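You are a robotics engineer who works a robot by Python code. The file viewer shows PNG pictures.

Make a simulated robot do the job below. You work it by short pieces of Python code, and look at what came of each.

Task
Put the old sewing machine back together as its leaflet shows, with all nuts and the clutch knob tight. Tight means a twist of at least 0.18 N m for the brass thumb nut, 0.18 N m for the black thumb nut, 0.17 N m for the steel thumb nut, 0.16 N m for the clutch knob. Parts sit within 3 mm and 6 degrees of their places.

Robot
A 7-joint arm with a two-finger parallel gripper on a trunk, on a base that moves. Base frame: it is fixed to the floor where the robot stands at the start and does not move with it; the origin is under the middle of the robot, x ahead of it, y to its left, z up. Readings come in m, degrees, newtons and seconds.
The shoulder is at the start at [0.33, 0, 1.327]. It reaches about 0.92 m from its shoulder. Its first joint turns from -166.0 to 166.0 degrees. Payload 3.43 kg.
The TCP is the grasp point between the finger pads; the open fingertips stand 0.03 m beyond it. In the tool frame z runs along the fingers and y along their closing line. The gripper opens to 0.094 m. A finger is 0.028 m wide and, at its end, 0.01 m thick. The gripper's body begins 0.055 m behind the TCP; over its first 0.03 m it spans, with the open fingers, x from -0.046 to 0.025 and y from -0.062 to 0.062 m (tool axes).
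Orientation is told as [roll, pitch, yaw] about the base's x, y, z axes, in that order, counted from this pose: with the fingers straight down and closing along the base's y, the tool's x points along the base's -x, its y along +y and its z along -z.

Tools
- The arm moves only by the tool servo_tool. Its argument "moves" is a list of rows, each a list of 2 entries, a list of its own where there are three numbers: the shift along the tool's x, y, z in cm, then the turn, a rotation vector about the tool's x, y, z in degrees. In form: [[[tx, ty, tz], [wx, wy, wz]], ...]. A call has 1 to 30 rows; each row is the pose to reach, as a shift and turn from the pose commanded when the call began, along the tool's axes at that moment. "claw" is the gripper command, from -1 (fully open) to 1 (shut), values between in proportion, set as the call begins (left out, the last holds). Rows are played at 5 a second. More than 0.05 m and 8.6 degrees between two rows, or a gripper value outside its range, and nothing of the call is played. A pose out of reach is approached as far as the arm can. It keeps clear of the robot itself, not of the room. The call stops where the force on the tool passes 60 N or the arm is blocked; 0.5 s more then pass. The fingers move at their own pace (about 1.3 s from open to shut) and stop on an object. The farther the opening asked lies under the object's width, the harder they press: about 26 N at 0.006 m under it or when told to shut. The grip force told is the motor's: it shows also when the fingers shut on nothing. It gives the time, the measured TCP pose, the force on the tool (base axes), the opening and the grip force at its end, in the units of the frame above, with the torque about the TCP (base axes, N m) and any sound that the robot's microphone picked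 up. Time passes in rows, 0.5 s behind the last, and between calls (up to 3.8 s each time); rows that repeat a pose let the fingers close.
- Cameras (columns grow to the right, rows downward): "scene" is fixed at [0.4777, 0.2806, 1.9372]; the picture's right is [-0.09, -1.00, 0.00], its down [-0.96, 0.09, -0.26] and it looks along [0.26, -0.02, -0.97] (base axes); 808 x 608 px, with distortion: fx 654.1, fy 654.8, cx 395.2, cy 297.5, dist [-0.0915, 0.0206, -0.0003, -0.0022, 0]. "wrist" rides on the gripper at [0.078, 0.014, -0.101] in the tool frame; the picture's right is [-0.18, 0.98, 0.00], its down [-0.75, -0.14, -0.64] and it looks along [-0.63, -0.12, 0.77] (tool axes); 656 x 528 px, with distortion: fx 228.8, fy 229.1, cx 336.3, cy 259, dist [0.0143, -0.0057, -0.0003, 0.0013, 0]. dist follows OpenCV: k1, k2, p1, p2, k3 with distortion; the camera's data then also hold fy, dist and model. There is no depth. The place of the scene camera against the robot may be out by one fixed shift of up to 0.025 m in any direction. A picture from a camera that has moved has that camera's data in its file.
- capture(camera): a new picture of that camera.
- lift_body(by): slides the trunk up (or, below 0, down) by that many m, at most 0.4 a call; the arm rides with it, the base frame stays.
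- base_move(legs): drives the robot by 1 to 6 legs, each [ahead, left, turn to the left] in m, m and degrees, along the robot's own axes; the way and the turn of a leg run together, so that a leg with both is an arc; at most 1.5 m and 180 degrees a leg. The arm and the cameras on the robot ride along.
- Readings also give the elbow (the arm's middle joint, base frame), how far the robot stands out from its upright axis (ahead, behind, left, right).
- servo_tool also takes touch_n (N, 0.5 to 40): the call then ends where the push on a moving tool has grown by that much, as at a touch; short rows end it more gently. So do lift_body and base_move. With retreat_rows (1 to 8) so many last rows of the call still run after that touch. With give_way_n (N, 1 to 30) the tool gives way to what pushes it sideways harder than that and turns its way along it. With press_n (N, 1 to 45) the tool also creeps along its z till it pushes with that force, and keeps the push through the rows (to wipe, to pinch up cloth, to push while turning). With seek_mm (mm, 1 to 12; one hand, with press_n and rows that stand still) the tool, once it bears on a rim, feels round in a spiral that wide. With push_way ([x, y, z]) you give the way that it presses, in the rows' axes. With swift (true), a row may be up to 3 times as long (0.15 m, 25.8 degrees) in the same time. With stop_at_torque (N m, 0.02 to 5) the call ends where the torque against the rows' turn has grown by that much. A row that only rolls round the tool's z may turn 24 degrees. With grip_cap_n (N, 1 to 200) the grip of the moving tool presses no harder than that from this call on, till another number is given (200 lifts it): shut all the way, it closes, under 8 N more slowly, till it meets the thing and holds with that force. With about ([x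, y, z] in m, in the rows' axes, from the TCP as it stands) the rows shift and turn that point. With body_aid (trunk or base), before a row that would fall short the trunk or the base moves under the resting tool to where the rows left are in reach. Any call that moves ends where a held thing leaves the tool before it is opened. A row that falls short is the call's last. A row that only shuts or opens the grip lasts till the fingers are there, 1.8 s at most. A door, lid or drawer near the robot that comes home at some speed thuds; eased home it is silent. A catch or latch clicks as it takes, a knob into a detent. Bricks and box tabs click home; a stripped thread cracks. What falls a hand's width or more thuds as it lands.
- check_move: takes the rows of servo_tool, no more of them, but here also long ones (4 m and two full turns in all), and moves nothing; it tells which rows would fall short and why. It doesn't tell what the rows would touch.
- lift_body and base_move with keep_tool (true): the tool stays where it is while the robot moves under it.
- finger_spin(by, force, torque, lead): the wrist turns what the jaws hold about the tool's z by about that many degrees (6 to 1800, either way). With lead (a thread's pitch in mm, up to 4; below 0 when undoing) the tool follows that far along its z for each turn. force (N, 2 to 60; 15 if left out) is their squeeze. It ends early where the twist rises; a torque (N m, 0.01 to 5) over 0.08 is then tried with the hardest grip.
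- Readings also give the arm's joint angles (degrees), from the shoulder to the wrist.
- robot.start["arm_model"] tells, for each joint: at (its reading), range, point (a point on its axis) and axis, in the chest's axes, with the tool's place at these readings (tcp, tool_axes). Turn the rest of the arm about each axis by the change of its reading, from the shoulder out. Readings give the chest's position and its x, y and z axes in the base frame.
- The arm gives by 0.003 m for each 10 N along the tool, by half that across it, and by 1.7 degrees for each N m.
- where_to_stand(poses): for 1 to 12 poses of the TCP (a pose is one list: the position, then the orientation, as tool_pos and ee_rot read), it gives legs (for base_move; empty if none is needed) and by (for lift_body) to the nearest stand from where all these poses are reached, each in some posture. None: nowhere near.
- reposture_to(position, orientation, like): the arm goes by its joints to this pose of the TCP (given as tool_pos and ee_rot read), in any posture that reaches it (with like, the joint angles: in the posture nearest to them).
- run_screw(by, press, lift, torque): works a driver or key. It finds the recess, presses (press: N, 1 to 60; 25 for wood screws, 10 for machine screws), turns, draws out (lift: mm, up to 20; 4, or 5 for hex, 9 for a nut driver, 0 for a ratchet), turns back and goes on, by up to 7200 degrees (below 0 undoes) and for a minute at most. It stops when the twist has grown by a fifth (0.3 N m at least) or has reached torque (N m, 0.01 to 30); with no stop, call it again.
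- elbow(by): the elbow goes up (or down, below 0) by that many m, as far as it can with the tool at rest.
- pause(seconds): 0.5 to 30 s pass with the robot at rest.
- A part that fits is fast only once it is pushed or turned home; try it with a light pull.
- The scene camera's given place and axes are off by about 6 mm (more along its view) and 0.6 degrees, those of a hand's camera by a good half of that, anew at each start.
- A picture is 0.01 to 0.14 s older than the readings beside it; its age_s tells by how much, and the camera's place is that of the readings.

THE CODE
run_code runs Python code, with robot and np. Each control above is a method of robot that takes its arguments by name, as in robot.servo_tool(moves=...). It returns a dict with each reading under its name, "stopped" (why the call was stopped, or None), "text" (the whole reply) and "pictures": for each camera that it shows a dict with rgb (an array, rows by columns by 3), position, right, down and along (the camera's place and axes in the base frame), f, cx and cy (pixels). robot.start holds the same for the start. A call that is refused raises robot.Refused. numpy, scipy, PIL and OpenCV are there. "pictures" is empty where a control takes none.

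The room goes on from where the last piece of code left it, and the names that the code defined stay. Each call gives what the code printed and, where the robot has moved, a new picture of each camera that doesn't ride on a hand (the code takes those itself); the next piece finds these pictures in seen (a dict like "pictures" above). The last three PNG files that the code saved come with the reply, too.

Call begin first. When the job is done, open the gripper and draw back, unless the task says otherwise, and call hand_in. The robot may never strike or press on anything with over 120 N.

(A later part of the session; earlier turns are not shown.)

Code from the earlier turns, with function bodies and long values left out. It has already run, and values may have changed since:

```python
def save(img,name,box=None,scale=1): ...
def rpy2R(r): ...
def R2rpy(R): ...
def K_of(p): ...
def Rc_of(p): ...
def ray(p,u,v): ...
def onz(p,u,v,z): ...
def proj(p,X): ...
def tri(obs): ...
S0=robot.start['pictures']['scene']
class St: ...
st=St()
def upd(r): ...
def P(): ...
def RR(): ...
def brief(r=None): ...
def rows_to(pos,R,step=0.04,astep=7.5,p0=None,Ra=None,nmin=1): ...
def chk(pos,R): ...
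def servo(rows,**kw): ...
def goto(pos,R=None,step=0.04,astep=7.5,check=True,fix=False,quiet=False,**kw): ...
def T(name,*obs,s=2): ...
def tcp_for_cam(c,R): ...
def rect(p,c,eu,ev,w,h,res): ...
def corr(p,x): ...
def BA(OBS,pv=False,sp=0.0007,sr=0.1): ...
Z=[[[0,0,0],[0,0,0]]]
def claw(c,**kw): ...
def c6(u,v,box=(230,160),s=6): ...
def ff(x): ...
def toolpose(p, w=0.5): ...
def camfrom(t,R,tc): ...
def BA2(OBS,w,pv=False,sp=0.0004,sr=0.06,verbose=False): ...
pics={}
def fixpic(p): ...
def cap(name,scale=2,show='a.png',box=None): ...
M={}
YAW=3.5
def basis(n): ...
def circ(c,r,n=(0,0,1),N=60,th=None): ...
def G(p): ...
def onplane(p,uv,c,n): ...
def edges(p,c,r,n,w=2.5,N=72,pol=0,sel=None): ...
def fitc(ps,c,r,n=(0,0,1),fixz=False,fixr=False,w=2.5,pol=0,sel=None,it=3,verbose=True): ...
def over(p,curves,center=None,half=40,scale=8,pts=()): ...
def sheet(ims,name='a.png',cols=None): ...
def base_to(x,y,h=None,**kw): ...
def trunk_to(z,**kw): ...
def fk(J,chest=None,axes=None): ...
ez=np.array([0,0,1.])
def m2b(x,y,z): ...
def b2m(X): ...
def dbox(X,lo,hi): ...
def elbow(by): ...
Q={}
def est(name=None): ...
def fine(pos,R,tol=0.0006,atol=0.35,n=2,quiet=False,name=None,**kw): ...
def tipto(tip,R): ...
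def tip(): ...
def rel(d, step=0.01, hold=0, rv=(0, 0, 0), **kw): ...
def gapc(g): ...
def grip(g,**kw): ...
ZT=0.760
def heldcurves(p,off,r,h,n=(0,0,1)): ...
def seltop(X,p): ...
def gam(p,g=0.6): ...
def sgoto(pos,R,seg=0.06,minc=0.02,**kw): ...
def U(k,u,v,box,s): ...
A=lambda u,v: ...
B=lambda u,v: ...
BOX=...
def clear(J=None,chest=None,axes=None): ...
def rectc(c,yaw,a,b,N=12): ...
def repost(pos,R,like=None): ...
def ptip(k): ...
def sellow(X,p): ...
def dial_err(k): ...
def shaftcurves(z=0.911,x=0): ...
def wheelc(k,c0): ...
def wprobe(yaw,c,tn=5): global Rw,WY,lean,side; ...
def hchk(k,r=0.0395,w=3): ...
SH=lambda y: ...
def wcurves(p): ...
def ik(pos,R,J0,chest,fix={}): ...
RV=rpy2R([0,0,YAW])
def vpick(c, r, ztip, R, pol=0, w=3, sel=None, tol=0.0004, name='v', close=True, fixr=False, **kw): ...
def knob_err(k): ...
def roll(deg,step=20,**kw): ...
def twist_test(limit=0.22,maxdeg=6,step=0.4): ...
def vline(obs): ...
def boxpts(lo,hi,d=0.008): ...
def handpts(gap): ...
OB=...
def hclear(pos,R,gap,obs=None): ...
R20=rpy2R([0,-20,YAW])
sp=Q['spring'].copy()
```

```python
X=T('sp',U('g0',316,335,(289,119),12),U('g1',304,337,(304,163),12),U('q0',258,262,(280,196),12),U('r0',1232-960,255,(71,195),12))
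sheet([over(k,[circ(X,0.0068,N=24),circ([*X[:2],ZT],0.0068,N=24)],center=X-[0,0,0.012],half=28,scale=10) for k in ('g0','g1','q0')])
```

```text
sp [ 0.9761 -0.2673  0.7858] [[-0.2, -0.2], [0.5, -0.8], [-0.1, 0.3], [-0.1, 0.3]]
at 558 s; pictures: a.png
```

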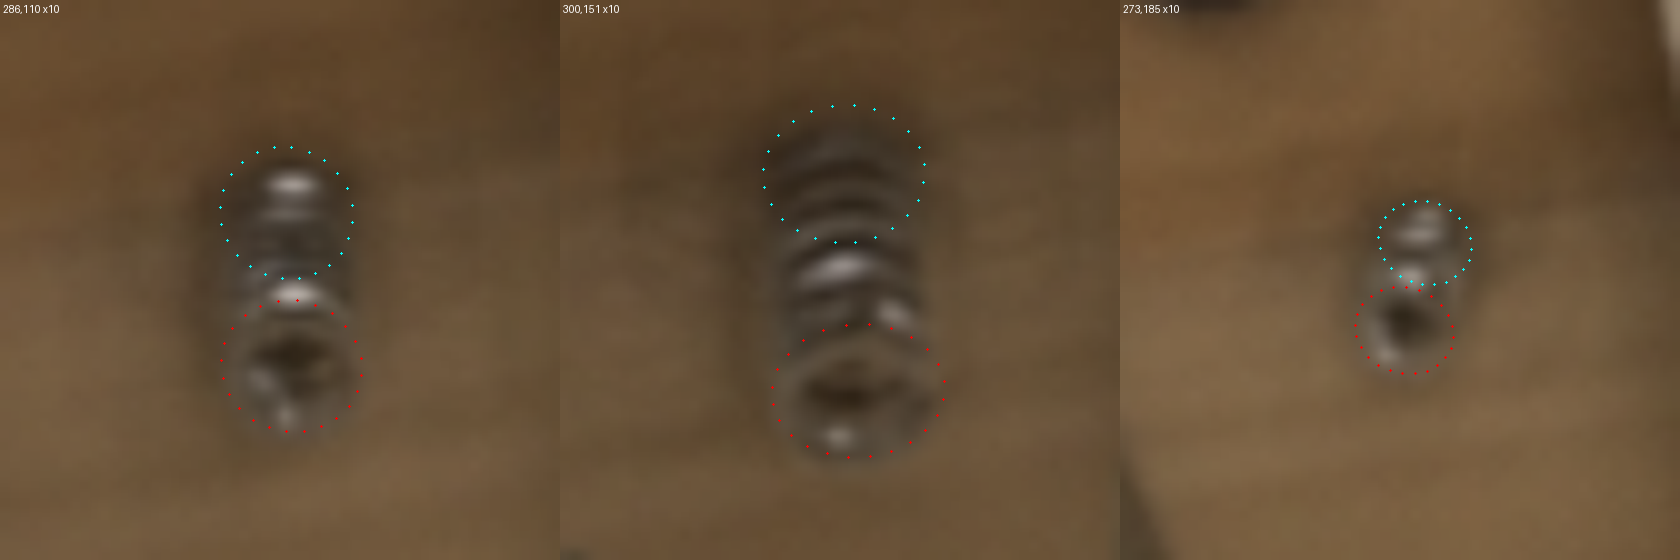

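```python
sp=np.array([0.9765,-0.2675,0.7852])
r=rel(np.array([sp[0]+0.001,sp[1],0.797])-ptip('g1'),step=0.004,touch_n=3,hold=1); est('g2'); print(ptip('g2'),clear())
if not r['stopped']:
    r=rel(np.array([sp[0]+0.001,sp[1],0.7735])-ptip('g2'),step=0.003,touch_n=3,hold=1); est('g3'); print(ptip('g3'),clear())
sheet([over(gam(k,0.8),[circ(sp,0.0065,N=12),circ([*sp[:2],ZT],0.0065,N=12)],center=sp-[0,0,0.012],half=42,scale=8) for k in ('g2','g3')])
```

```text
t=560.7 pos=[0.9661, -0.269, 0.8267] rot=[-0.4, -20.1, 3.5] F=[0.6, -0.7, 0.1] M=[0.02, 0.03, 0.01] gap=0.0314 grip=0.0 J=[-9.4, 57.9, 105.3, 72.7, -40.1, -64.8, -85.4] elb=[0.8374, 0.0159, 1.1809] | joints allow a turn about the tool's z of: [280.0, -130.0]
[ 0.9768 -0.2679  0.7983] {'mach': 0.217, 'leaf': 0.331, 'back': 0.192, 'right': 0.015, 'table': 0.138}
t=563.0 pos=[0.9654, -0.2683, 0.8008] rot=[-0.4, -20.1, 3.5] F=[0.3, -0.7, -0.7] M=[0.01, 0.03, 0.03] gap=0.0314 grip=0.1 J=[-8.1, 55.5, 104.9, 68.1, -38.7, -61.9, -84.1] elb=[0.8295, 0.0065, 1.1673] | joints allow a turn about the tool's z of: [280.0, -120.0]
[ 0.9765 -0.2675  0.7722] {'mach': 0.213, 'leaf': 0.337, 'back': 0.192, 'right': 0.015, 'table': 0.114}
at 563 s; pictures: scene, a.png
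```

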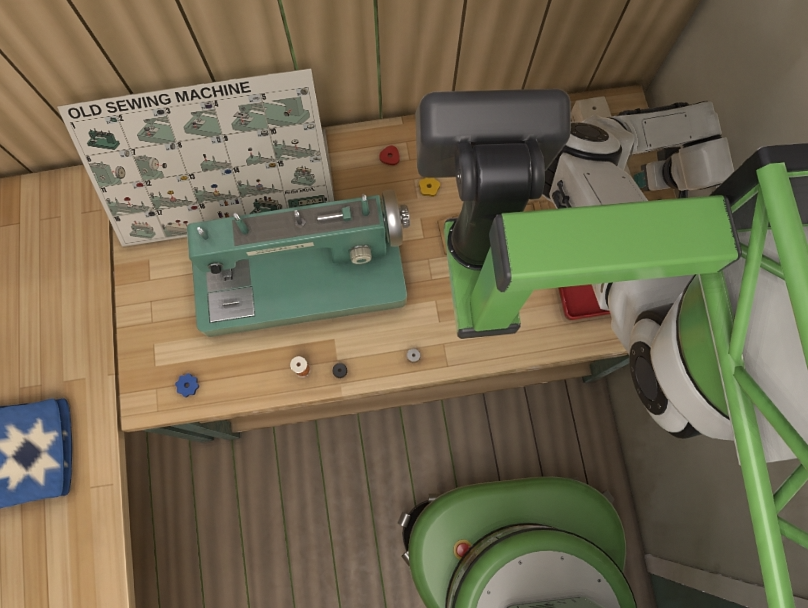

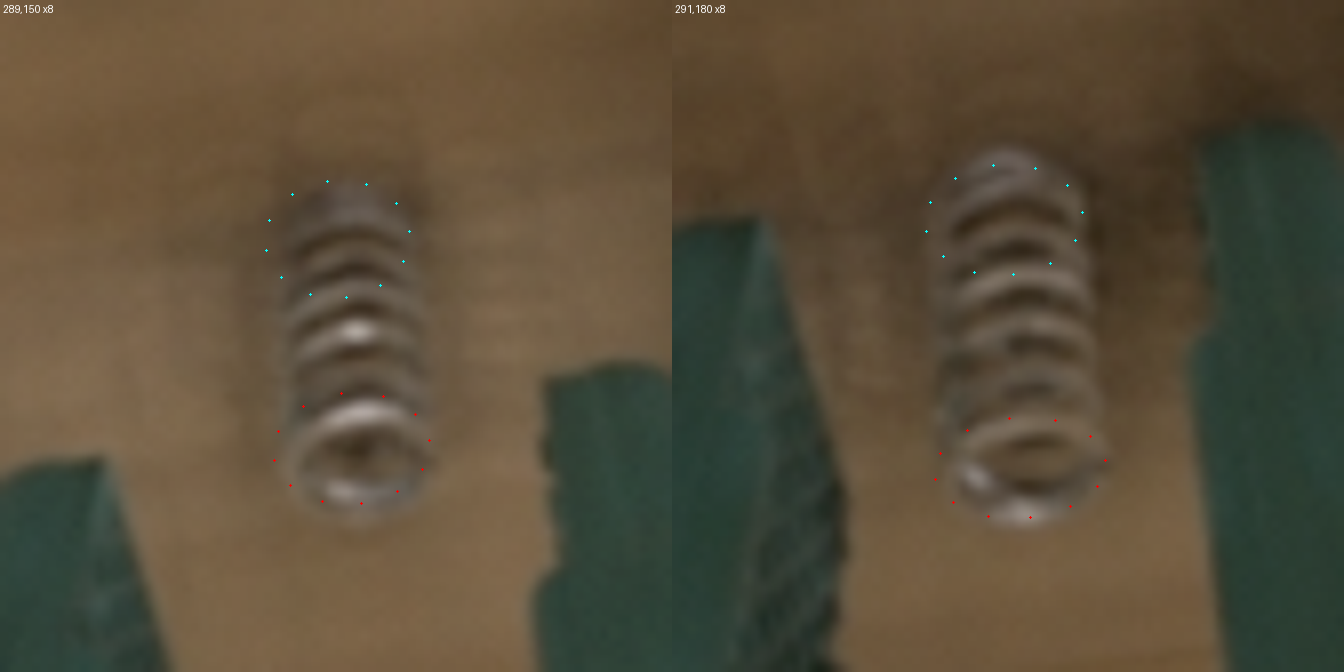

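```python
r=servo(Z*2,claw=1,grip_cap_n=18); brief(r); est('g4'); print(ptip('g4'))
p=pics['g4']; bot=np.array([0.9765,ptip('g4')[1],ZT]); held={'b':p['R'].T@(bot-p['tcp']),'n':p['R'].T@ez}; print(held)
rel([0,0,0.03],step=0.006,touch_n=4)
rel([-0.015,0.002,0.10],step=0.01,touch_n=4); est('g5')
def spcurves(k):
    p=G(k); b=p['tcp']+p['R']@held['b']; n=p['R']@held['n']; return [circ(b,0.0065,n,N=16),circ(b+0.026*n,0.0065,n,N=16)]
sheet([over(gam(k,0.8),spcurves(k),half=42,scale=8) for k in ('g4','g5')])
goto([0.90,-0.15,1.02],R20); goto([0.86,0.04,1.12],R20); print(clear())
```

```text
t=565.4 pos=[0.9654, -0.2681, 0.8007] rot=[-0.2, -19.9, 3.6] F=[-0.4, 0.2, -0.2] M=[0.0, -0.02, -0.01] gap=0.0124 grip=14.1 J=[-8.1, 55.4, 104.8, 68.1, -38.8, -61.9, -84.0] elb=[0.8295, 0.0065, 1.1673] | mean force: [-0.07, 0.16, 0.14] | joints allow a turn about the tool's z of: [280.0, -120.0]
[ 0.9764 -0.2673  0.7722]
{'b': array([0.004 , 0.    , 0.0415]), 'n': array([-0.3412, -0.0044, -0.94  ])}
t=567.1 pos=[0.9665, -0.2666, 0.8316] rot=[-0.3, -19.9, 3.6] F=[0.6, -0.7, -0.2] M=[-0.03, 0.03, -0.02] gap=0.0124 grip=14.0 J=[-9.9, 58.3, 105.2, 73.8, -40.3, -65.4, -85.4] elb=[0.8406, 0.0141, 1.1841] | joints allow a turn about the tool's z of: [280.0, -130.0]
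t=571.6 pos=[0.9519, -0.2662, 0.9302] rot=[-0.2, -19.9, 3.6] F=[-0.2, -0.3, -0.4] M=[-0.02, 0.04, 0.0] gap=0.0124 grip=14.2 J=[-14.2, 65.9, 102.9, 90.4, -44.9, -77.1, -89.2] elb=[0.8604, 0.044, 1.2242] | joints allow a turn about the tool's z of: [280.0, -130.0]
t=572.9 pos=[0.8979, -0.15, 1.021] rot=[0.0, -20.2, 3.1] F=[-0.5, -0.8, -0.8] M=[0.04, 0.01, 0.01] gap=0.0124 grip=14.1 J=[-34.2, 76.1, 105.5, 119.6, -49.9, -84.8, -93.6] elb=[0.8439, 0.168, 1.287] | joints allow a turn about the tool's z of: [300.0, -150.0]
t=574.5 pos=[0.8604, 0.0383, 1.1204] rot=[-0.1, -19.9, 3.7] F=[-0.3, 0.1, -0.4] M=[0.0, 0.04, 0.01] gap=0.0124 grip=14.0 J=[-73.9, 82.8, 96.1, 137.1, -62.3, -83.4, -68.0] elb=[0.6639, 0.3413, 1.3345] | joints allow a turn about the tool's z of: [0.0, -130.0]
{'mach': 0.261, 'leaf': 0.328, 'back': 0.283, 'right': 0.292, 'table': 0.433}
at 574 s; pictures: scene, a.png
```

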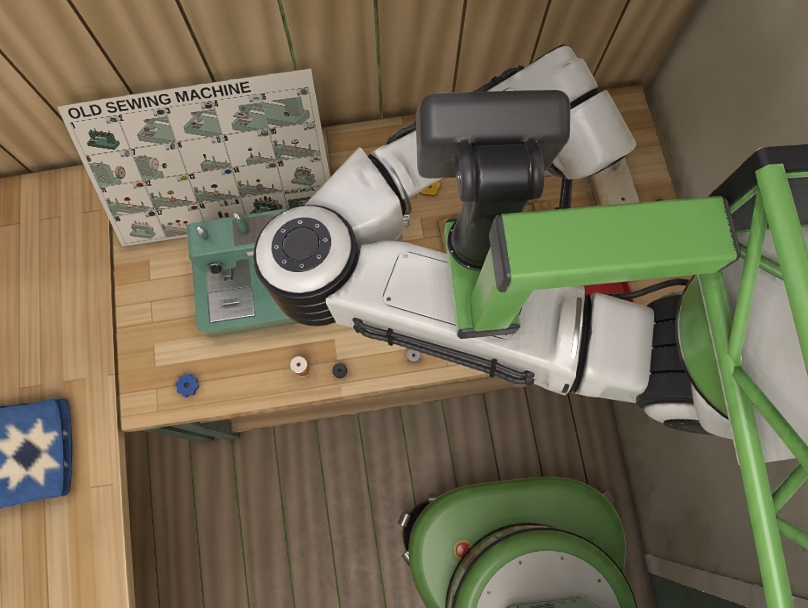

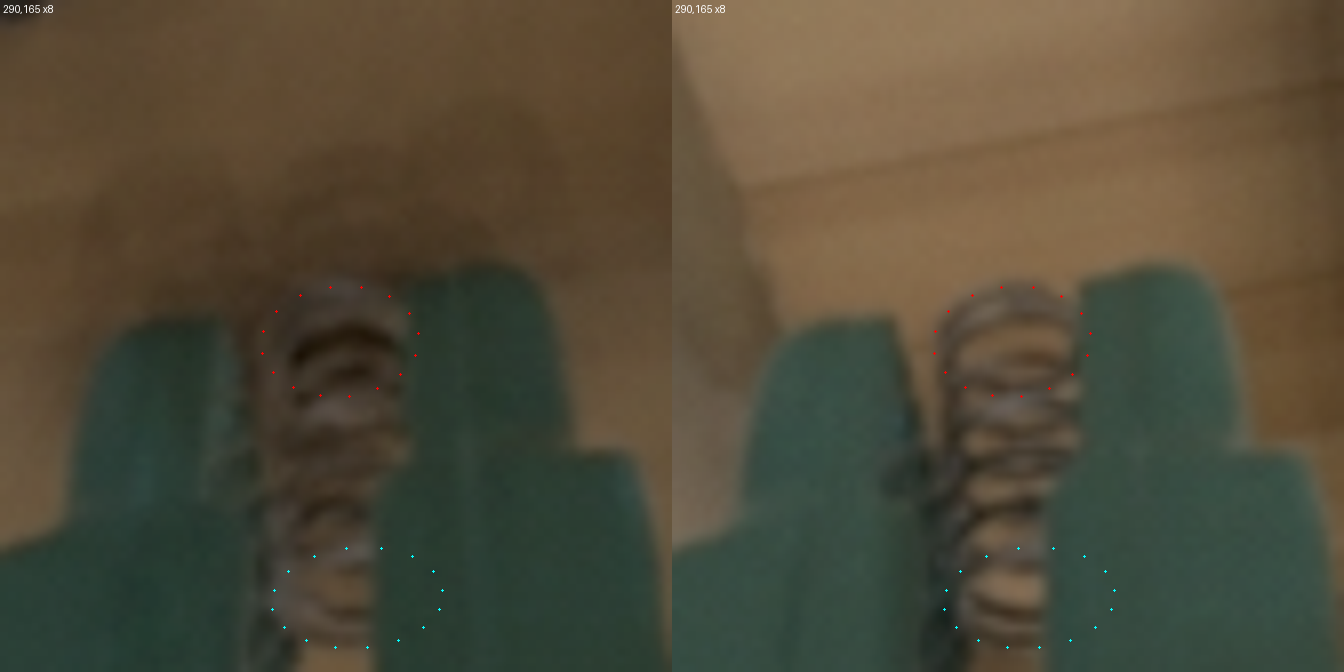

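```python
base_to(0.10,0.36)
pp=M['pres']
sgoto(tipto([pp[0]-0.02,pp[1],1.05],R20),R20,seg=0.08); est('g6')
sgoto(tipto([pp[0]+0.02,pp[1]+0.03,1.035],R20),R20); est('g7')
sgoto(tipto([pp[0],pp[1],1.022],R20),R20); est('g8')
def postcurves(x,y,zs=((0.9485,0.004),(0.975,0.004),(0.986,0.003))): return [circ([x,y,z],r,N=16) for z,r in zs]
sheet([over(gam(k,0.8),postcurves(pp[0],pp[1]),center=[pp[0],pp[1],0.97],half=40,scale=7) for k in ('g6','g7','g8','c7','o3','d1')])
```

```text
t=577.5 pos=[0.7632, 0.3961, 1.1211] rot=[-0.1, -19.9, 3.7] F=[-0.1, 0.1, 0.4] M=[0.01, 0.02, 0.0] gap=0.0124 grip=13.6 J=[-73.7, 82.8, 96.1, 137.1, -62.3, -83.5, -68.2] elb=[0.5672, 0.6984, 1.3346]
[0.0996, 0.3546, -0.0] [0.4307, 0.3568, 1.3827] [0.703, 0.45, 0.413, 0.316]
t=580.6 pos=[0.8361, 0.5534, 1.0776] rot=[-0.3, -20.4, 3.1] F=[-0.1, 0.3, -0.9] M=[0.0, 0.0, 0.03] gap=0.0124 grip=14.4 J=[-87.5, 80.0, 98.5, 112.4, -67.2, -68.4, -31.5] elb=[0.483, 0.7181, 1.312] | joints allow a turn about the tool's z of: [20.0, -180.0]
{'mach': 0.142, 'leaf': 0.207, 'back': 0.297, 'right': 0.655, 'table': 0.39}
t=581.4 pos=[0.8747, 0.5816, 1.0639] rot=[0.1, -19.9, 3.9] F=[-0.3, 0.2, -0.1] M=[0.01, -0.01, -0.01] gap=0.0124 grip=14.0 J=[-83.8, 78.5, 97.8, 102.1, -68.4, -66.9, -25.7] elb=[0.5069, 0.7117, 1.3011] | joints allow a turn about the tool's z of: [30.0, -190.0]
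{'mach': 0.119, 'leaf': 0.168, 'back': 0.262, 'right': 0.655, 'table': 0.376}
t=582.1 pos=[0.8529, 0.5515, 1.0498] rot=[0.3, -19.9, 3.3] F=[0.2, -0.3, -0.4] M=[-0.02, 0.05, 0.02] gap=0.0124 grip=13.9 J=[-84.6, 77.6, 100.3, 108.1, -64.4, -67.1, -31.5] elb=[0.5032, 0.7128, 1.2996] | joints allow a turn about the tool's z of: [30.0, -190.0]
{'mach': 0.111, 'leaf': 0.176, 'back': 0.281, 'right': 0.654, 'table': 0.363}
at 582 s; pictures: scene, a.png
```

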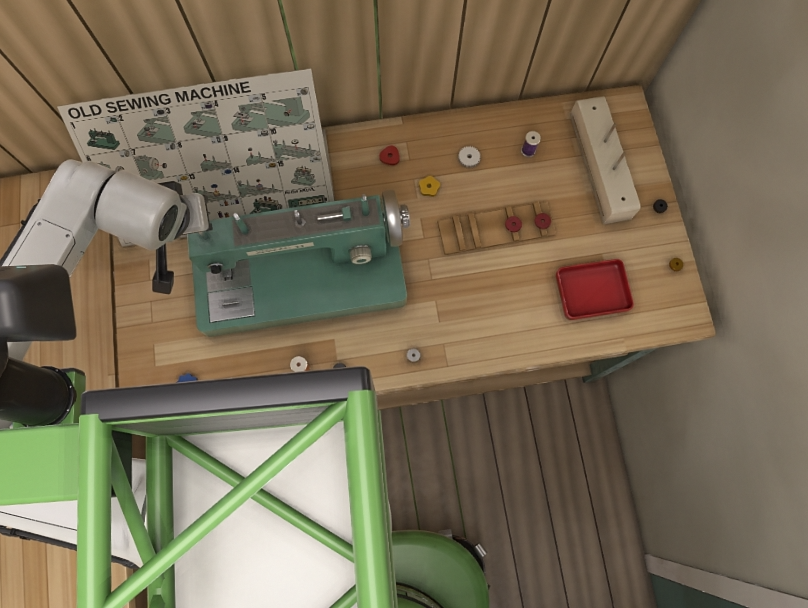

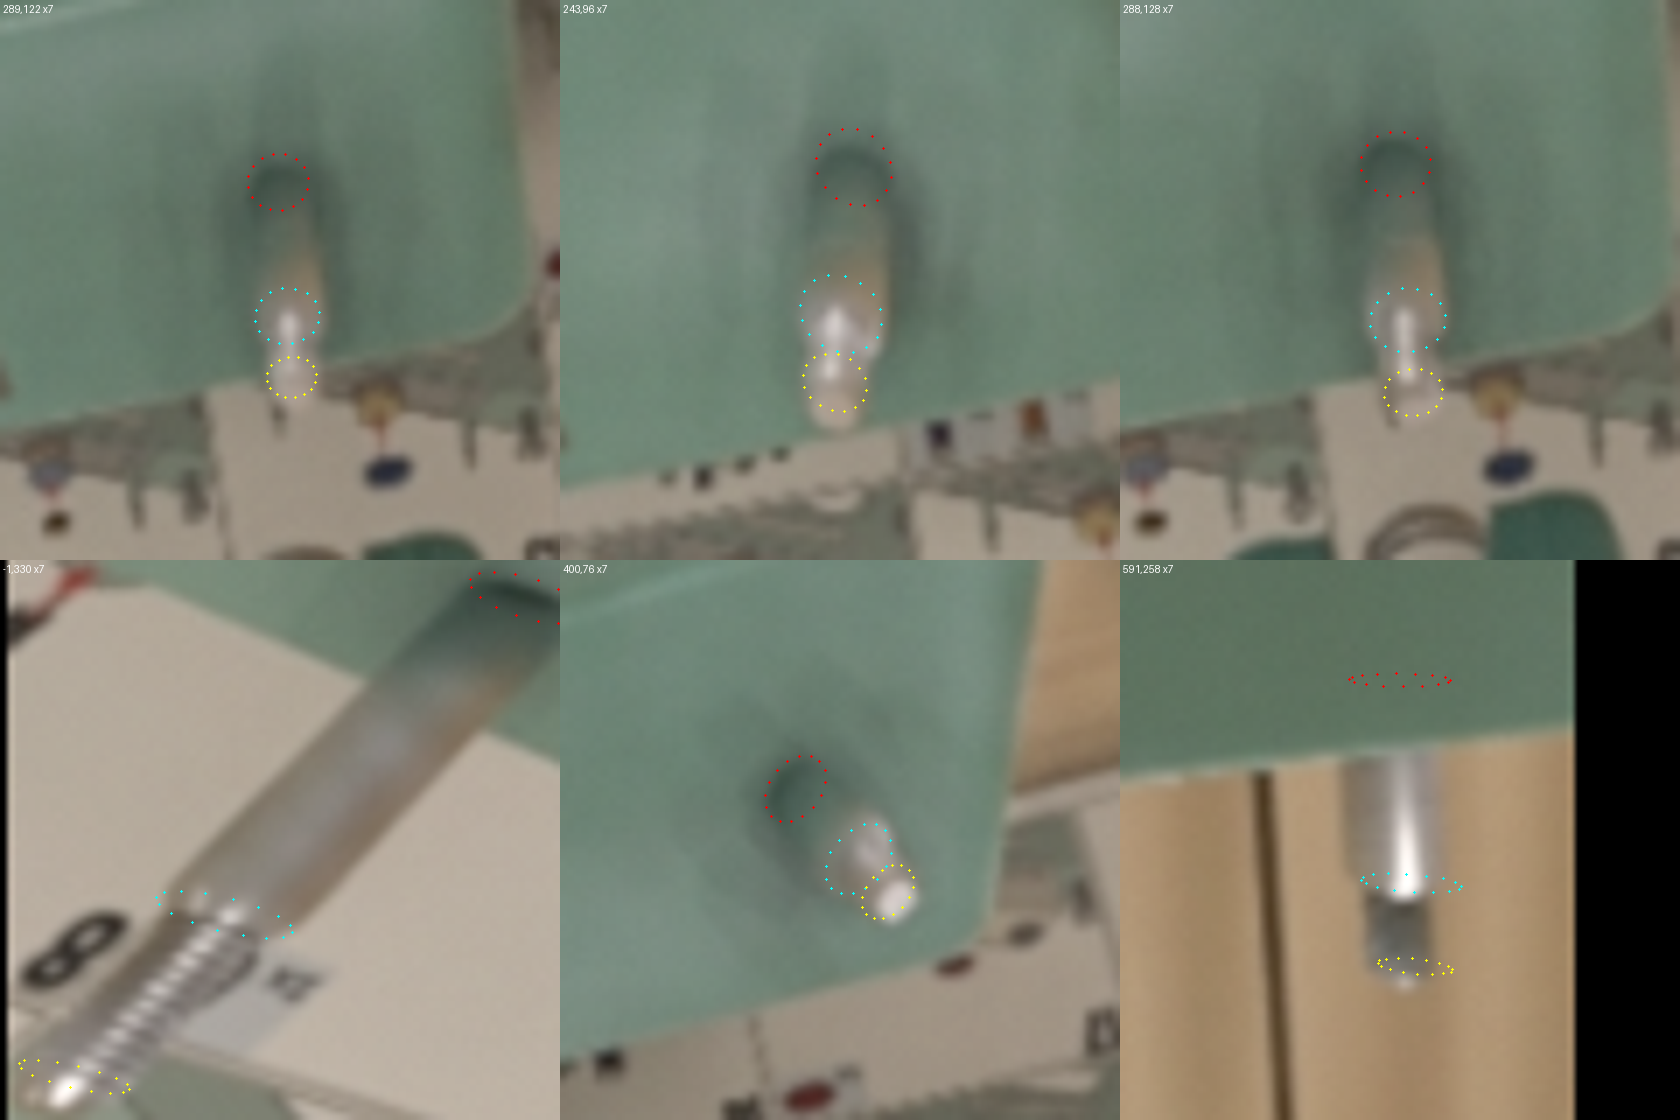

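```python
PP=np.array([0.8648,0.5527,0.988]); ZA=0.9497
def hb(k): p=G(k); return p['tcp']+p['R']@held['b']
print(hb('g8'),pics['g8']['R']@held['n'])
rel(np.array([PP[0]+0.0002,PP[1],0.994])-hb('g8'),step=0.005,hold=1,touch_n=2); est('g9'); print(hb('g9'))
zs=((ZA,0.004),(0.976,0.004),(0.9875,0.003))
sheet([over(gam(k,0.8),postcurves(PP[0],PP[1],zs)+spcurves(k)[:1],center=[pp[0],pp[1],0.975],half=40,scale=9) for k in ('g8','g9')])
```

```text
[0.8641 0.5532 1.0092] [ 0.0013 -0.0097  1.    ]
t=583.2 pos=[0.8546, 0.552, 1.0364] rot=[0.2, -19.9, 3.3] F=[0.4, -0.5, -0.5] M=[0.0, 0.0, 0.01] gap=0.0124 grip=14.1 J=[-84.3, 76.2, 101.3, 106.9, -63.0, -66.3, -31.1] elb=[0.4994, 0.711, 1.2897] | joints allow a turn about the tool's z of: [30.0, -190.0]
[0.8651 0.5523 0.9955]
at 583 s; pictures: scene, a.png
```

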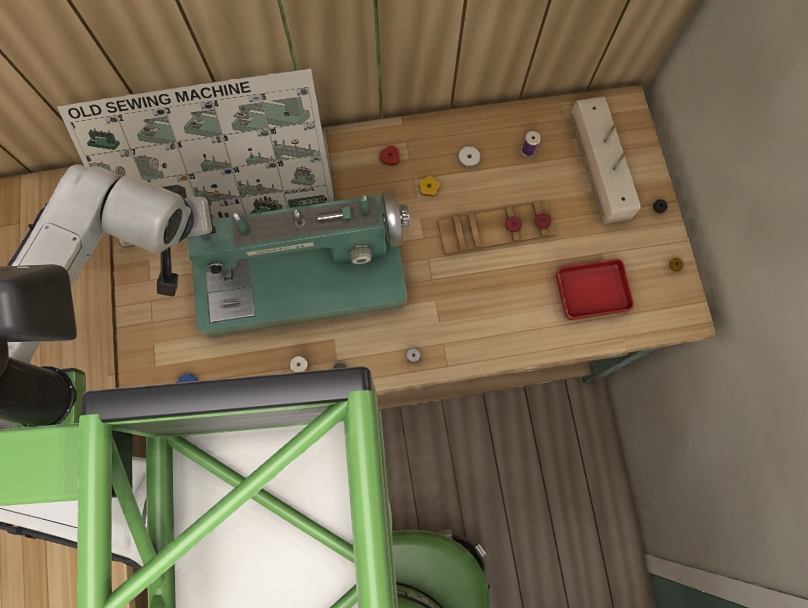

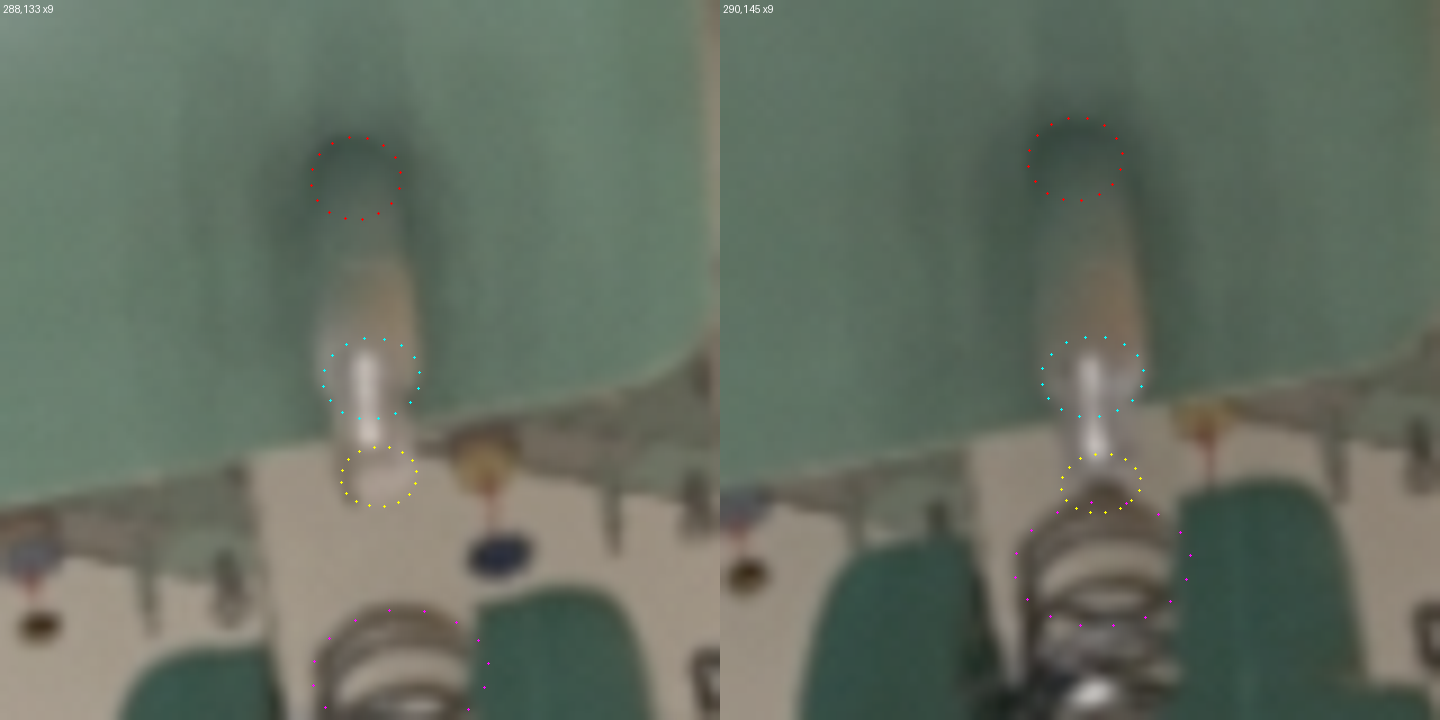

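```python
r=rel([0,0.0003,-0.025],step=0.0015,touch_n=2.5); est('g10'); print(hb('g10'))
if not r['stopped']:
    r=rel([0,0,-0.026],step=0.0015,touch_n=2.5); est('g11'); print(hb('g11'))
else: est('g11')
sheet([over(gam(k,0.8),postcurves(PP[0],PP[1],zs)[:1],center=[pp[0],pp[1],0.97],half=40,scale=9) for k in ('g10','g11')])
```

```text
t=587.0 pos=[0.8536, 0.5531, 1.0094] rot=[0.2, -19.9, 3.3] F=[-0.9, 0.9, 0.0] M=[-0.01, 0.0, 0.0] gap=0.0124 grip=14.2 J=[-84.3, 73.8, 103.2, 105.1, -60.5, -64.7, -30.5] elb=[0.5024, 0.7042, 1.2742] | joints allow a turn about the tool's z of: [40.0, -190.0]
[0.8648 0.5528 0.9694]
t=590.7 pos=[0.8542, 0.5515, 0.9898] rot=[0.2, -19.9, 3.3] F=[-0.4, 0.4, 1.0] M=[-0.01, -0.03, -0.05] gap=0.0124 grip=14.4 J=[-84.1, 72.7, 104.8, 103.7, -59.2, -62.9, -30.4] elb=[0.5054, 0.7019, 1.2633] STOP:stopped in row 16: the force on the tool changed by as much as was asked; the commanded pose now lies on the row's line, as far along as the tool got | joints allow a turn about the tool's z of: [50.0, -190.0] | stopped in row 16: the force on the tool changed by as much as was asked; the commanded pose now lies on the row's line, as far along as the tool got
[0.8652 0.5522 0.9493]
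at 591 s; pictures: scene, a.png
```

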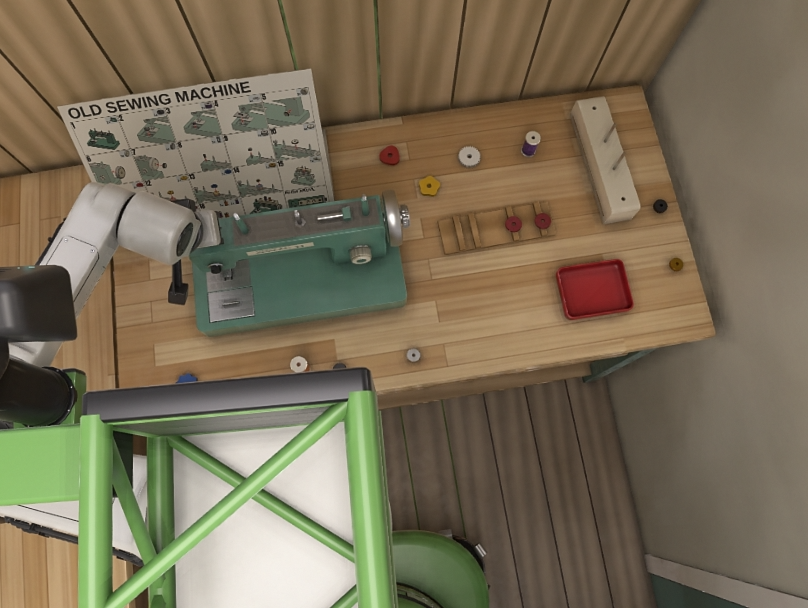

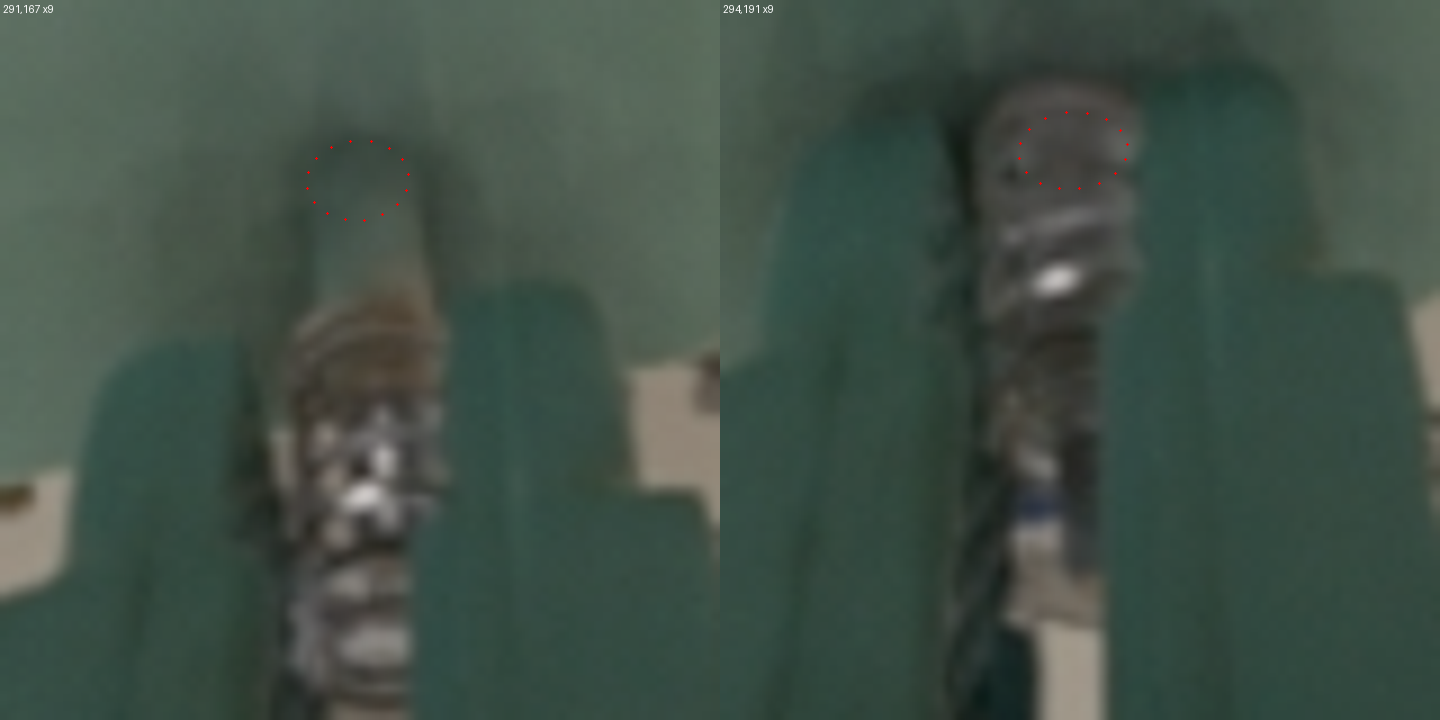

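```python
grip(0.03,grip_cap_n=200)
rel([0,0,0.09],step=0.01); est('g12')
goto([0.865,0.553,1.10],RV); claw(-1); est('t0')
goto([0.87,0.45,1.10],RV); est('t1')
goto([0.875,0.35,1.10],RV); est('t2')
goto([0.81,0.39,1.06],[0,-45,YAW]); est('t3'); print(clear())
save(gam('t3',0.8)['rgb'],'b.png',scale=2)
sheet([over(gam(k,0.8),postcurves(PP[0],PP[1],zs)[2:],center=[pp[0],pp[1],0.97],half=40,scale=6) for k in ('g12','t0','t1')])
```

```text
t=591.4 pos=[0.8543, 0.5516, 0.9893] rot=[0.2, -19.9, 3.3] F=[0.0, 0.9, 0.0] M=[-0.01, -0.01, -0.04] gap=0.0302 grip=0.2 J=[-84.0, 72.7, 104.9, 103.6, -59.2, -62.9, -30.3] elb=[0.5054, 0.7019, 1.2633] | mean force: [0.03, -0.34, 0.45] | joints allow a turn about the tool's z of: [50.0, -190.0]
t=593.6 pos=[0.8549, 0.5522, 1.0818] rot=[0.2, -19.9, 3.3] F=[0.2, 0.0, -0.3] M=[0.05, -0.01, 0.01] gap=0.0302 grip=0.0 J=[-84.7, 79.2, 96.6, 109.5, -67.2, -70.4, -31.2] elb=[0.5, 0.7134, 1.3097] | joints allow a turn about the tool's z of: [20.0, -180.0]
t=594.7 pos=[0.8644, 0.5529, 1.099] rot=[0.0, -0.1, 3.3] F=[1.0, 0.3, 0.5] M=[0.01, 0.0, 0.01] gap=0.0302 grip=0.1 J=[-73.9, 81.5, 93.4, 94.7, -81.1, -87.3, -24.6] elb=[0.5677, 0.6953, 1.3266] | joints allow a turn about the tool's z of: [40.0, -150.0]
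t=597.1 pos=[0.8703, 0.449, 1.1006] rot=[0.2, 0.0, 3.8] F=[0.3, 0.5, 0.0] M=[0.0, -0.01, 0.01] gap=0.0937 grip=0.0 J=[-64.2, 79.8, 92.9, 100.5, -79.2, -89.1, -40.5] elb=[0.6224, 0.6695, 1.3173] | joints allow a turn about the tool's z of: [60.0, -140.0]
t=598.1 pos=[0.8762, 0.3516, 1.1] rot=[0.2, -0.1, 3.4] F=[0.3, 0.2, 0.3] M=[-0.03, 0.01, 0.02] gap=0.0937 grip=0.1 J=[-52.1, 79.1, 91.8, 101.5, -78.8, -90.6, -53.0] elb=[0.6818, 0.6173, 1.3125] | joints allow a turn about the tool's z of: [120.0, -130.0]
t=599.6 pos=[0.8082, 0.3885, 1.06] rot=[-0.6, -44.9, 3.9] F=[-0.2, 0.7, -0.6] M=[0.0, 0.01, -0.03] gap=0.0937 grip=0.0 J=[-77.1, 72.6, 110.3, 140.3, -20.9, -76.0, -74.6] elb=[0.5441, 0.6873, 1.26] | joints allow a turn about the tool's z of: [30.0, -170.0]
{'mach': 0.151, 'leaf': 0.255, 'back': 0.391, 'right': 0.654, 'table': 0.34}
at 600 s; pictures: scene, b.png, a.png
```

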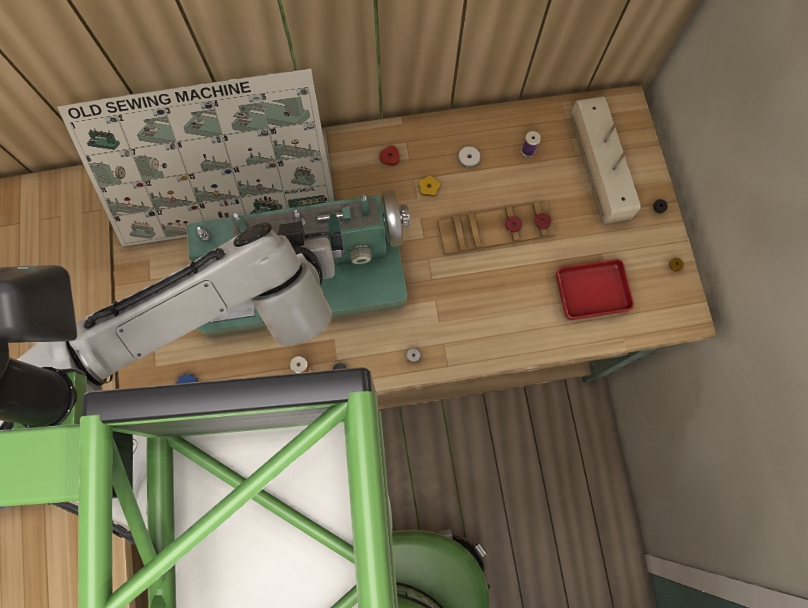

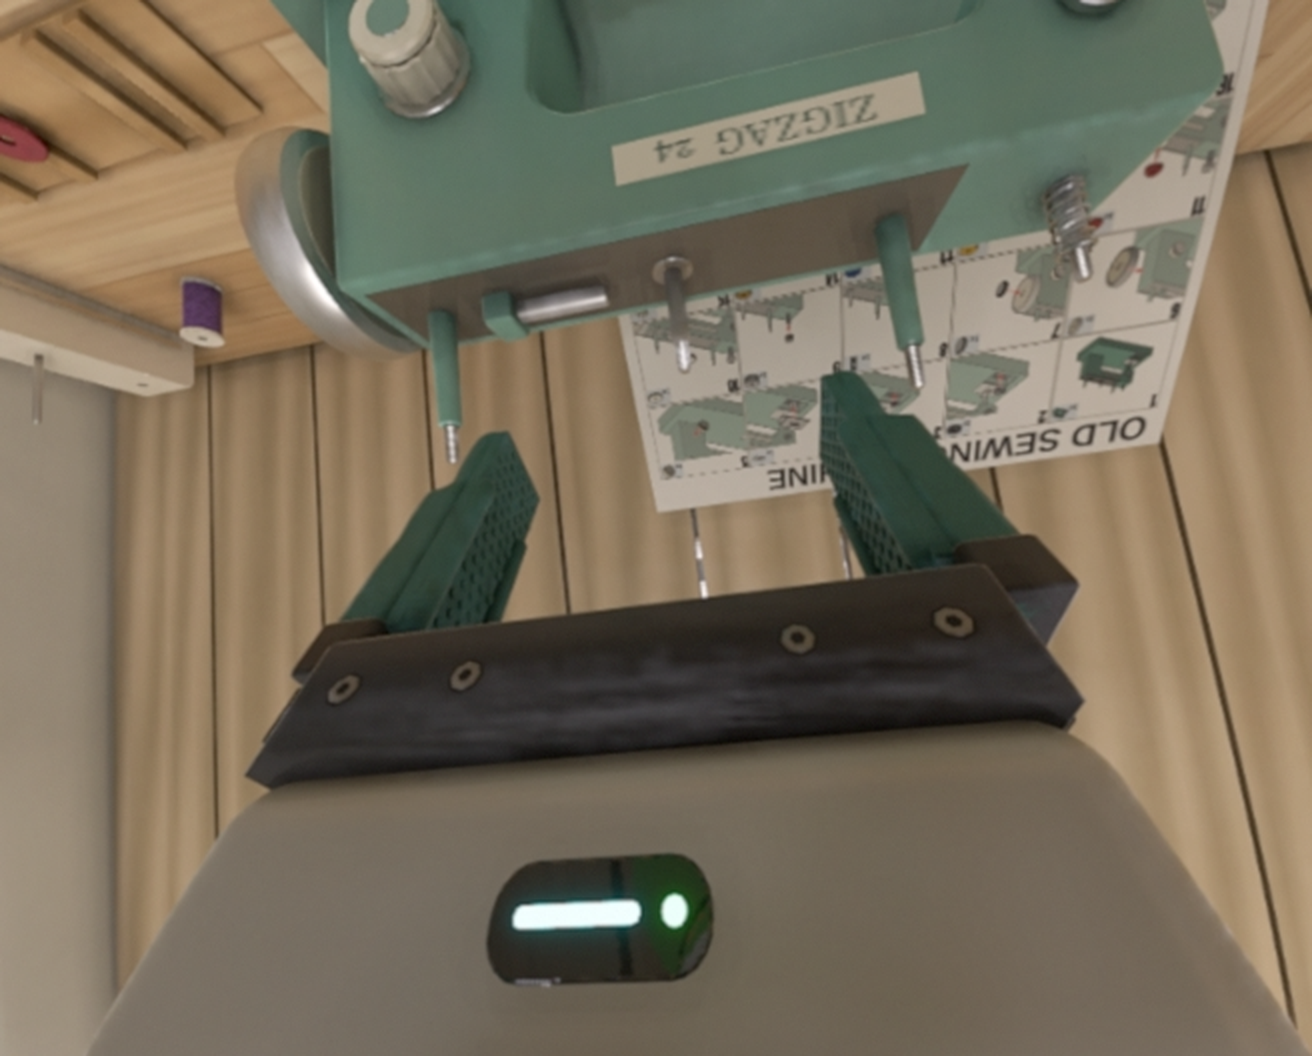

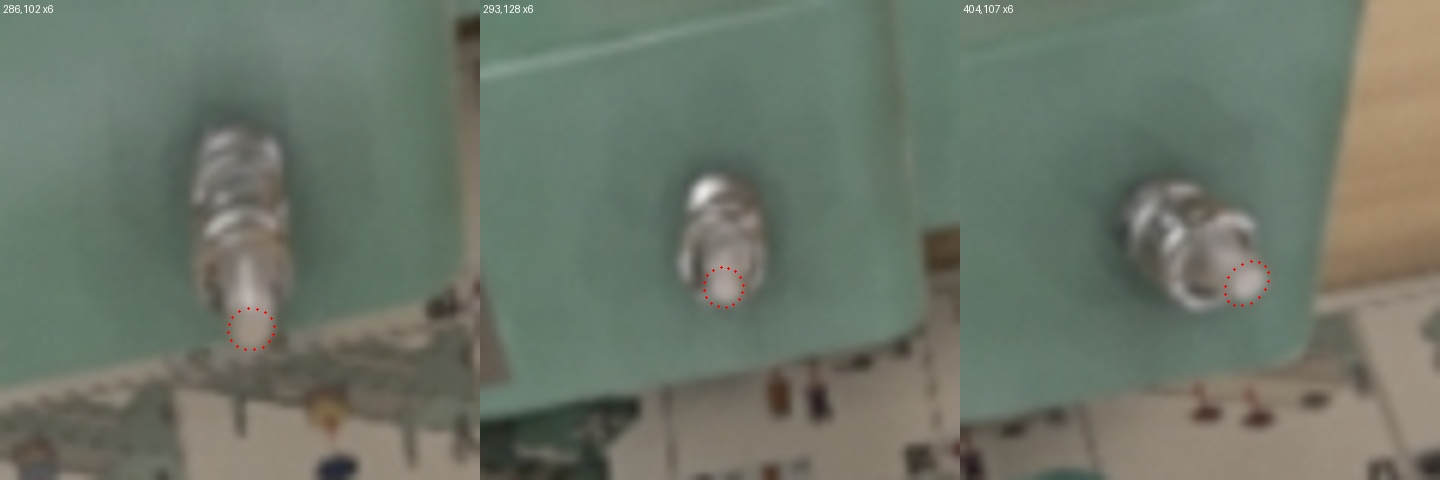

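```python
import inspect
print(BOX); print(OB)
print({k:np.round(v,4) for k,v in M.items()})
print({k:np.round(v,4) for k,v in Q.items()})
print(P(), R2rpy(RR()))
```

```text
{'arm': ([-0.03, -0.137, 0.75], [0.03, 0.187, 0.95]), 'posts': ([-0.008, -0.115, 0.75], [0.008, 0.165, 1.02]), 'shaft': ([-0.048, -0.19, 0.862], [0.048, -0.135, 0.96]), 'bed': ([-0.12, -0.17, 0.75], [0.06, 0.215, 0.81]), 'leaf': ([0.12, -0.05, 0.75], [0.3, 0.39, 1.03])}
{'cover': ([-0.012, -0.622, 0.76], [0.232, -0.553, 0.82]), 'pinN': ([0.074, -0.593, 0.8], [0.081, -0.586, 0.883]), 'pinF': ([0.13, -0.589, 0.8], [0.137, -0.582, 0.883]), 'wall': ([-1, -1, 0], [1, -0.745, 2]), 'back': ([0.283, -1, 0], [1, 1, 2]), 'tray': ([-0.2, -0.6, 0.76], [-0.1, -0.45, 0.785]), 'purple': ([0.15, -0.469, 0.76], [0.182, -0.437, 0.813])}
{'postL': array([0.8684, 0.488 , 1.0156]), 'cam': array([0.8745, 0.3985, 0.9922]), 'postR': array([0.8804, 0.2912, 1.0184]), 'pres': array([0.8644, 0.5527, 0.9863]), 'armNR': array([0.8561, 0.2625, 0.9478]), 'dial': array([0.8383, 0.3074, 0.867 ]), 'recNR': array([0.7633, 0.5063, 0.8102]), 'recNL': array([0.7584, 0.5873, 0.8095]), 'recFR': array([0.819 , 0.5101, 0.8098]), 'recFL': array([0.8151, 0.5899, 0.8095]), 'ring': array([0.7886, 0.5484, 0.79  ]), 'tens': array([0.8236, 0.5502, 0.8989]), 'dialplate': array([0.849 , 0.3078, 0.8654])}
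{'case': array([ 1.1427, -0.0354,  0.7653]), 'purple': array([ 1.0682, -0.0436,  0.811 ]), 'white': array([1.0608, 0.0779, 0.7682]), 'dial': array([ 0.9992, -0.0302,  0.7705]), 'red': array([1.0787, 0.235 , 0.7664]), 'yellow': array([1.0049, 0.1643, 0.7664]), 'covF': array([ 1.117 , -0.1701,  0.8202]), 'covN': array([ 0.9222, -0.193 ,  0.8166]), 'pinF': array([ 1.0433, -0.1769,  0.8814]), 'pinFb': array([ 1.0444, -0.1781,  0.821 ]), 'pinNb': array([ 0.9883, -0.1932,  0.8124]), 'felt1': array([0.9063, 0.0128, 0.7757]), 'felt2': array([ 0.9077, -0.0454,  0.774 ]), 'knob': array([0.688, 0.069, 0.774]), 'bn2': array([ 0.9196, -0.285 ,  0.7721]), 'brass': array([ 0.7992, -0.2923,  0.7684]), 'spring': array([ 0.9744, -0.2669,  0.7864]), 'pinN': array([ 0.9982, -0.1722,  0.883 ])}
[0.8082 0.3885 1.06  ] [ -0.6 -44.9   3.9]
at 600 s; pictures: none, as the robot has not moved
```

```python
sgoto([0.76,0.3546,1.12],RV)
base_to(0.02,0.25)
print(P(), st.r['joint angles'], clear())
c=robot.check_move(moves=rows_to(np.array([0.6728,0.2296,0.80]),RV,step=0.1,astep=20)); print(c['text'])
```

```text
t=601.8 pos=[0.7608, 0.3542, 1.1205] rot=[0.0, 0.2, 3.3] F=[0.6, -0.7, 0.3] M=[-0.01, 0.02, -0.01] gap=0.0937 grip=0.0 J=[-61.8, 79.9, 93.3, 124.5, -80.1, -93.1, -66.1] elb=[0.6376, 0.6613, 1.315] | joints allow a turn about the tool's z of: [50.0, -110.0]
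{'mach': 0.205, 'leaf': 0.272, 'back': 0.289, 'right': 0.645, 'table': 0.441}
t=603.4 pos=[0.6816, 0.2496, 1.1218] rot=[0.0, 0.1, 3.3] F=[-0.6, 0.4, 0.4] M=[0.0, 0.0, -0.02] gap=0.0937 grip=0.0 J=[-61.9, 80.0, 93.3, 124.6, -80.1, -93.1, -66.1] elb=[0.5545, 0.5544, 1.3152]
[0.0169, 0.2538, 0.1] [0.3494, 0.2511, 1.3829] [0.765, 0.45, 0.377, 0.332]
[0.6816 0.2496 1.1218] [-61.9, 80.0, 93.3, 124.6, -80.1, -93.1, -66.1] {'mach': 0.253, 'leaf': 0.35, 'back': 0.376, 'right': 0.546, 'table': 0.442}
every row is in reach
at 603 s; pictures: scene
```

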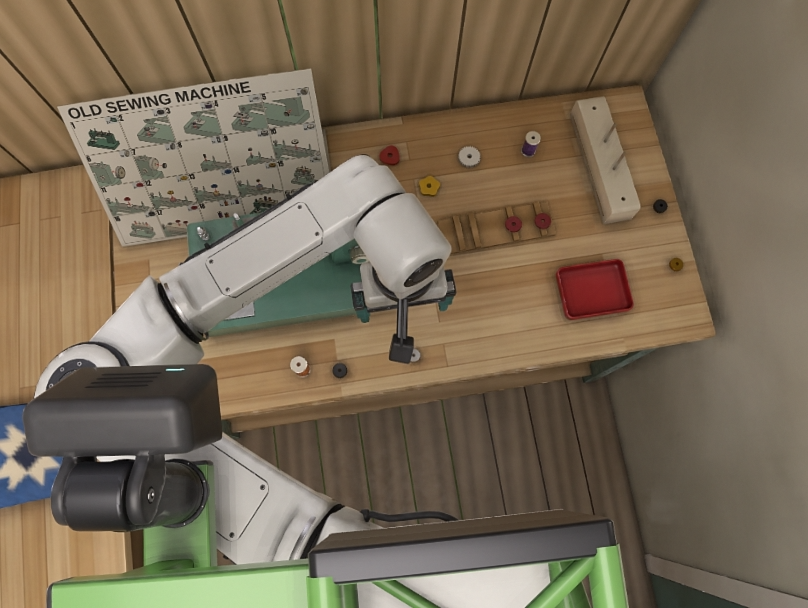

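```python
sgoto([0.6728,0.2296,0.90],RV)
est('n0')
goto([0.6728,0.2296,0.835],RV); est('n1')
goto([0.6728,0.2696,0.835],RV); est('n2')
goto([0.7000,0.2000,0.835],RV); est('n3')
print(clear())
cs=np.array([0.6728,0.2296,0.776])
sheet([over(k,[circ(cs,0.01,N=24)],half=40,scale=6) for k in ['n0','n1','n2','n3']],cols=2)
save(pics['n1']['rgb'],'b.png',scale=2)
```

```text
t=607.0 pos=[0.6728, 0.2284, 0.8994] rot=[0.0, -0.1, 3.9] F=[-0.3, 0.3, 0.1] M=[0.02, 0.01, -0.02] gap=0.0937 grip=0.1 J=[-61.2, 62.3, 115.8, 109.3, -54.5, -77.8, -62.3] elb=[0.533, 0.5148, 1.1941] | joints allow a turn about the tool's z of: [260.0, -160.0]
{'mach': 0.119, 'leaf': 0.245, 'back': 0.388, 'right': 0.524, 'table': 0.219}
t=607.8 pos=[0.673, 0.2293, 0.8342] rot=[0.1, 0.4, 3.4] F=[0.9, -0.4, -0.3] M=[-0.01, -0.06, 0.01] gap=0.0937 grip=0.0 J=[-60.3, 57.9, 120.0, 99.9, -51.2, -71.2, -58.6] elb=[0.532, 0.5, 1.1673] | joints allow a turn about the tool's z of: [260.0, -160.0]
t=608.5 pos=[0.6714, 0.2691, 0.8356] rot=[-0.1, -0.1, 3.3] F=[0.4, -0.3, -0.2] M=[0.02, -0.01, -0.02] gap=0.0937 grip=0.0 J=[-65.5, 60.5, 121.9, 100.2, -52.5, -68.4, -54.0] elb=[0.5087, 0.5214, 1.1816] | joints allow a turn about the tool's z of: [250.0, -170.0]
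t=609.4 pos=[0.7009, 0.202, 0.8359] rot=[0.0, -0.1, 3.8] F=[-0.7, 0.3, 0.4] M=[0.01, -0.01, 0.0] gap=0.0937 grip=0.1 J=[-53.9, 55.8, 115.0, 94.9, -51.8, -72.5, -58.7] elb=[0.5554, 0.469, 1.1638] | joints allow a turn about the tool's z of: [250.0, -160.0]
{'mach': 0.064, 'leaf': 0.221, 'back': 0.362, 'right': 0.493, 'table': 0.156}
at 609 s; pictures: scene, a.png, b.png
```

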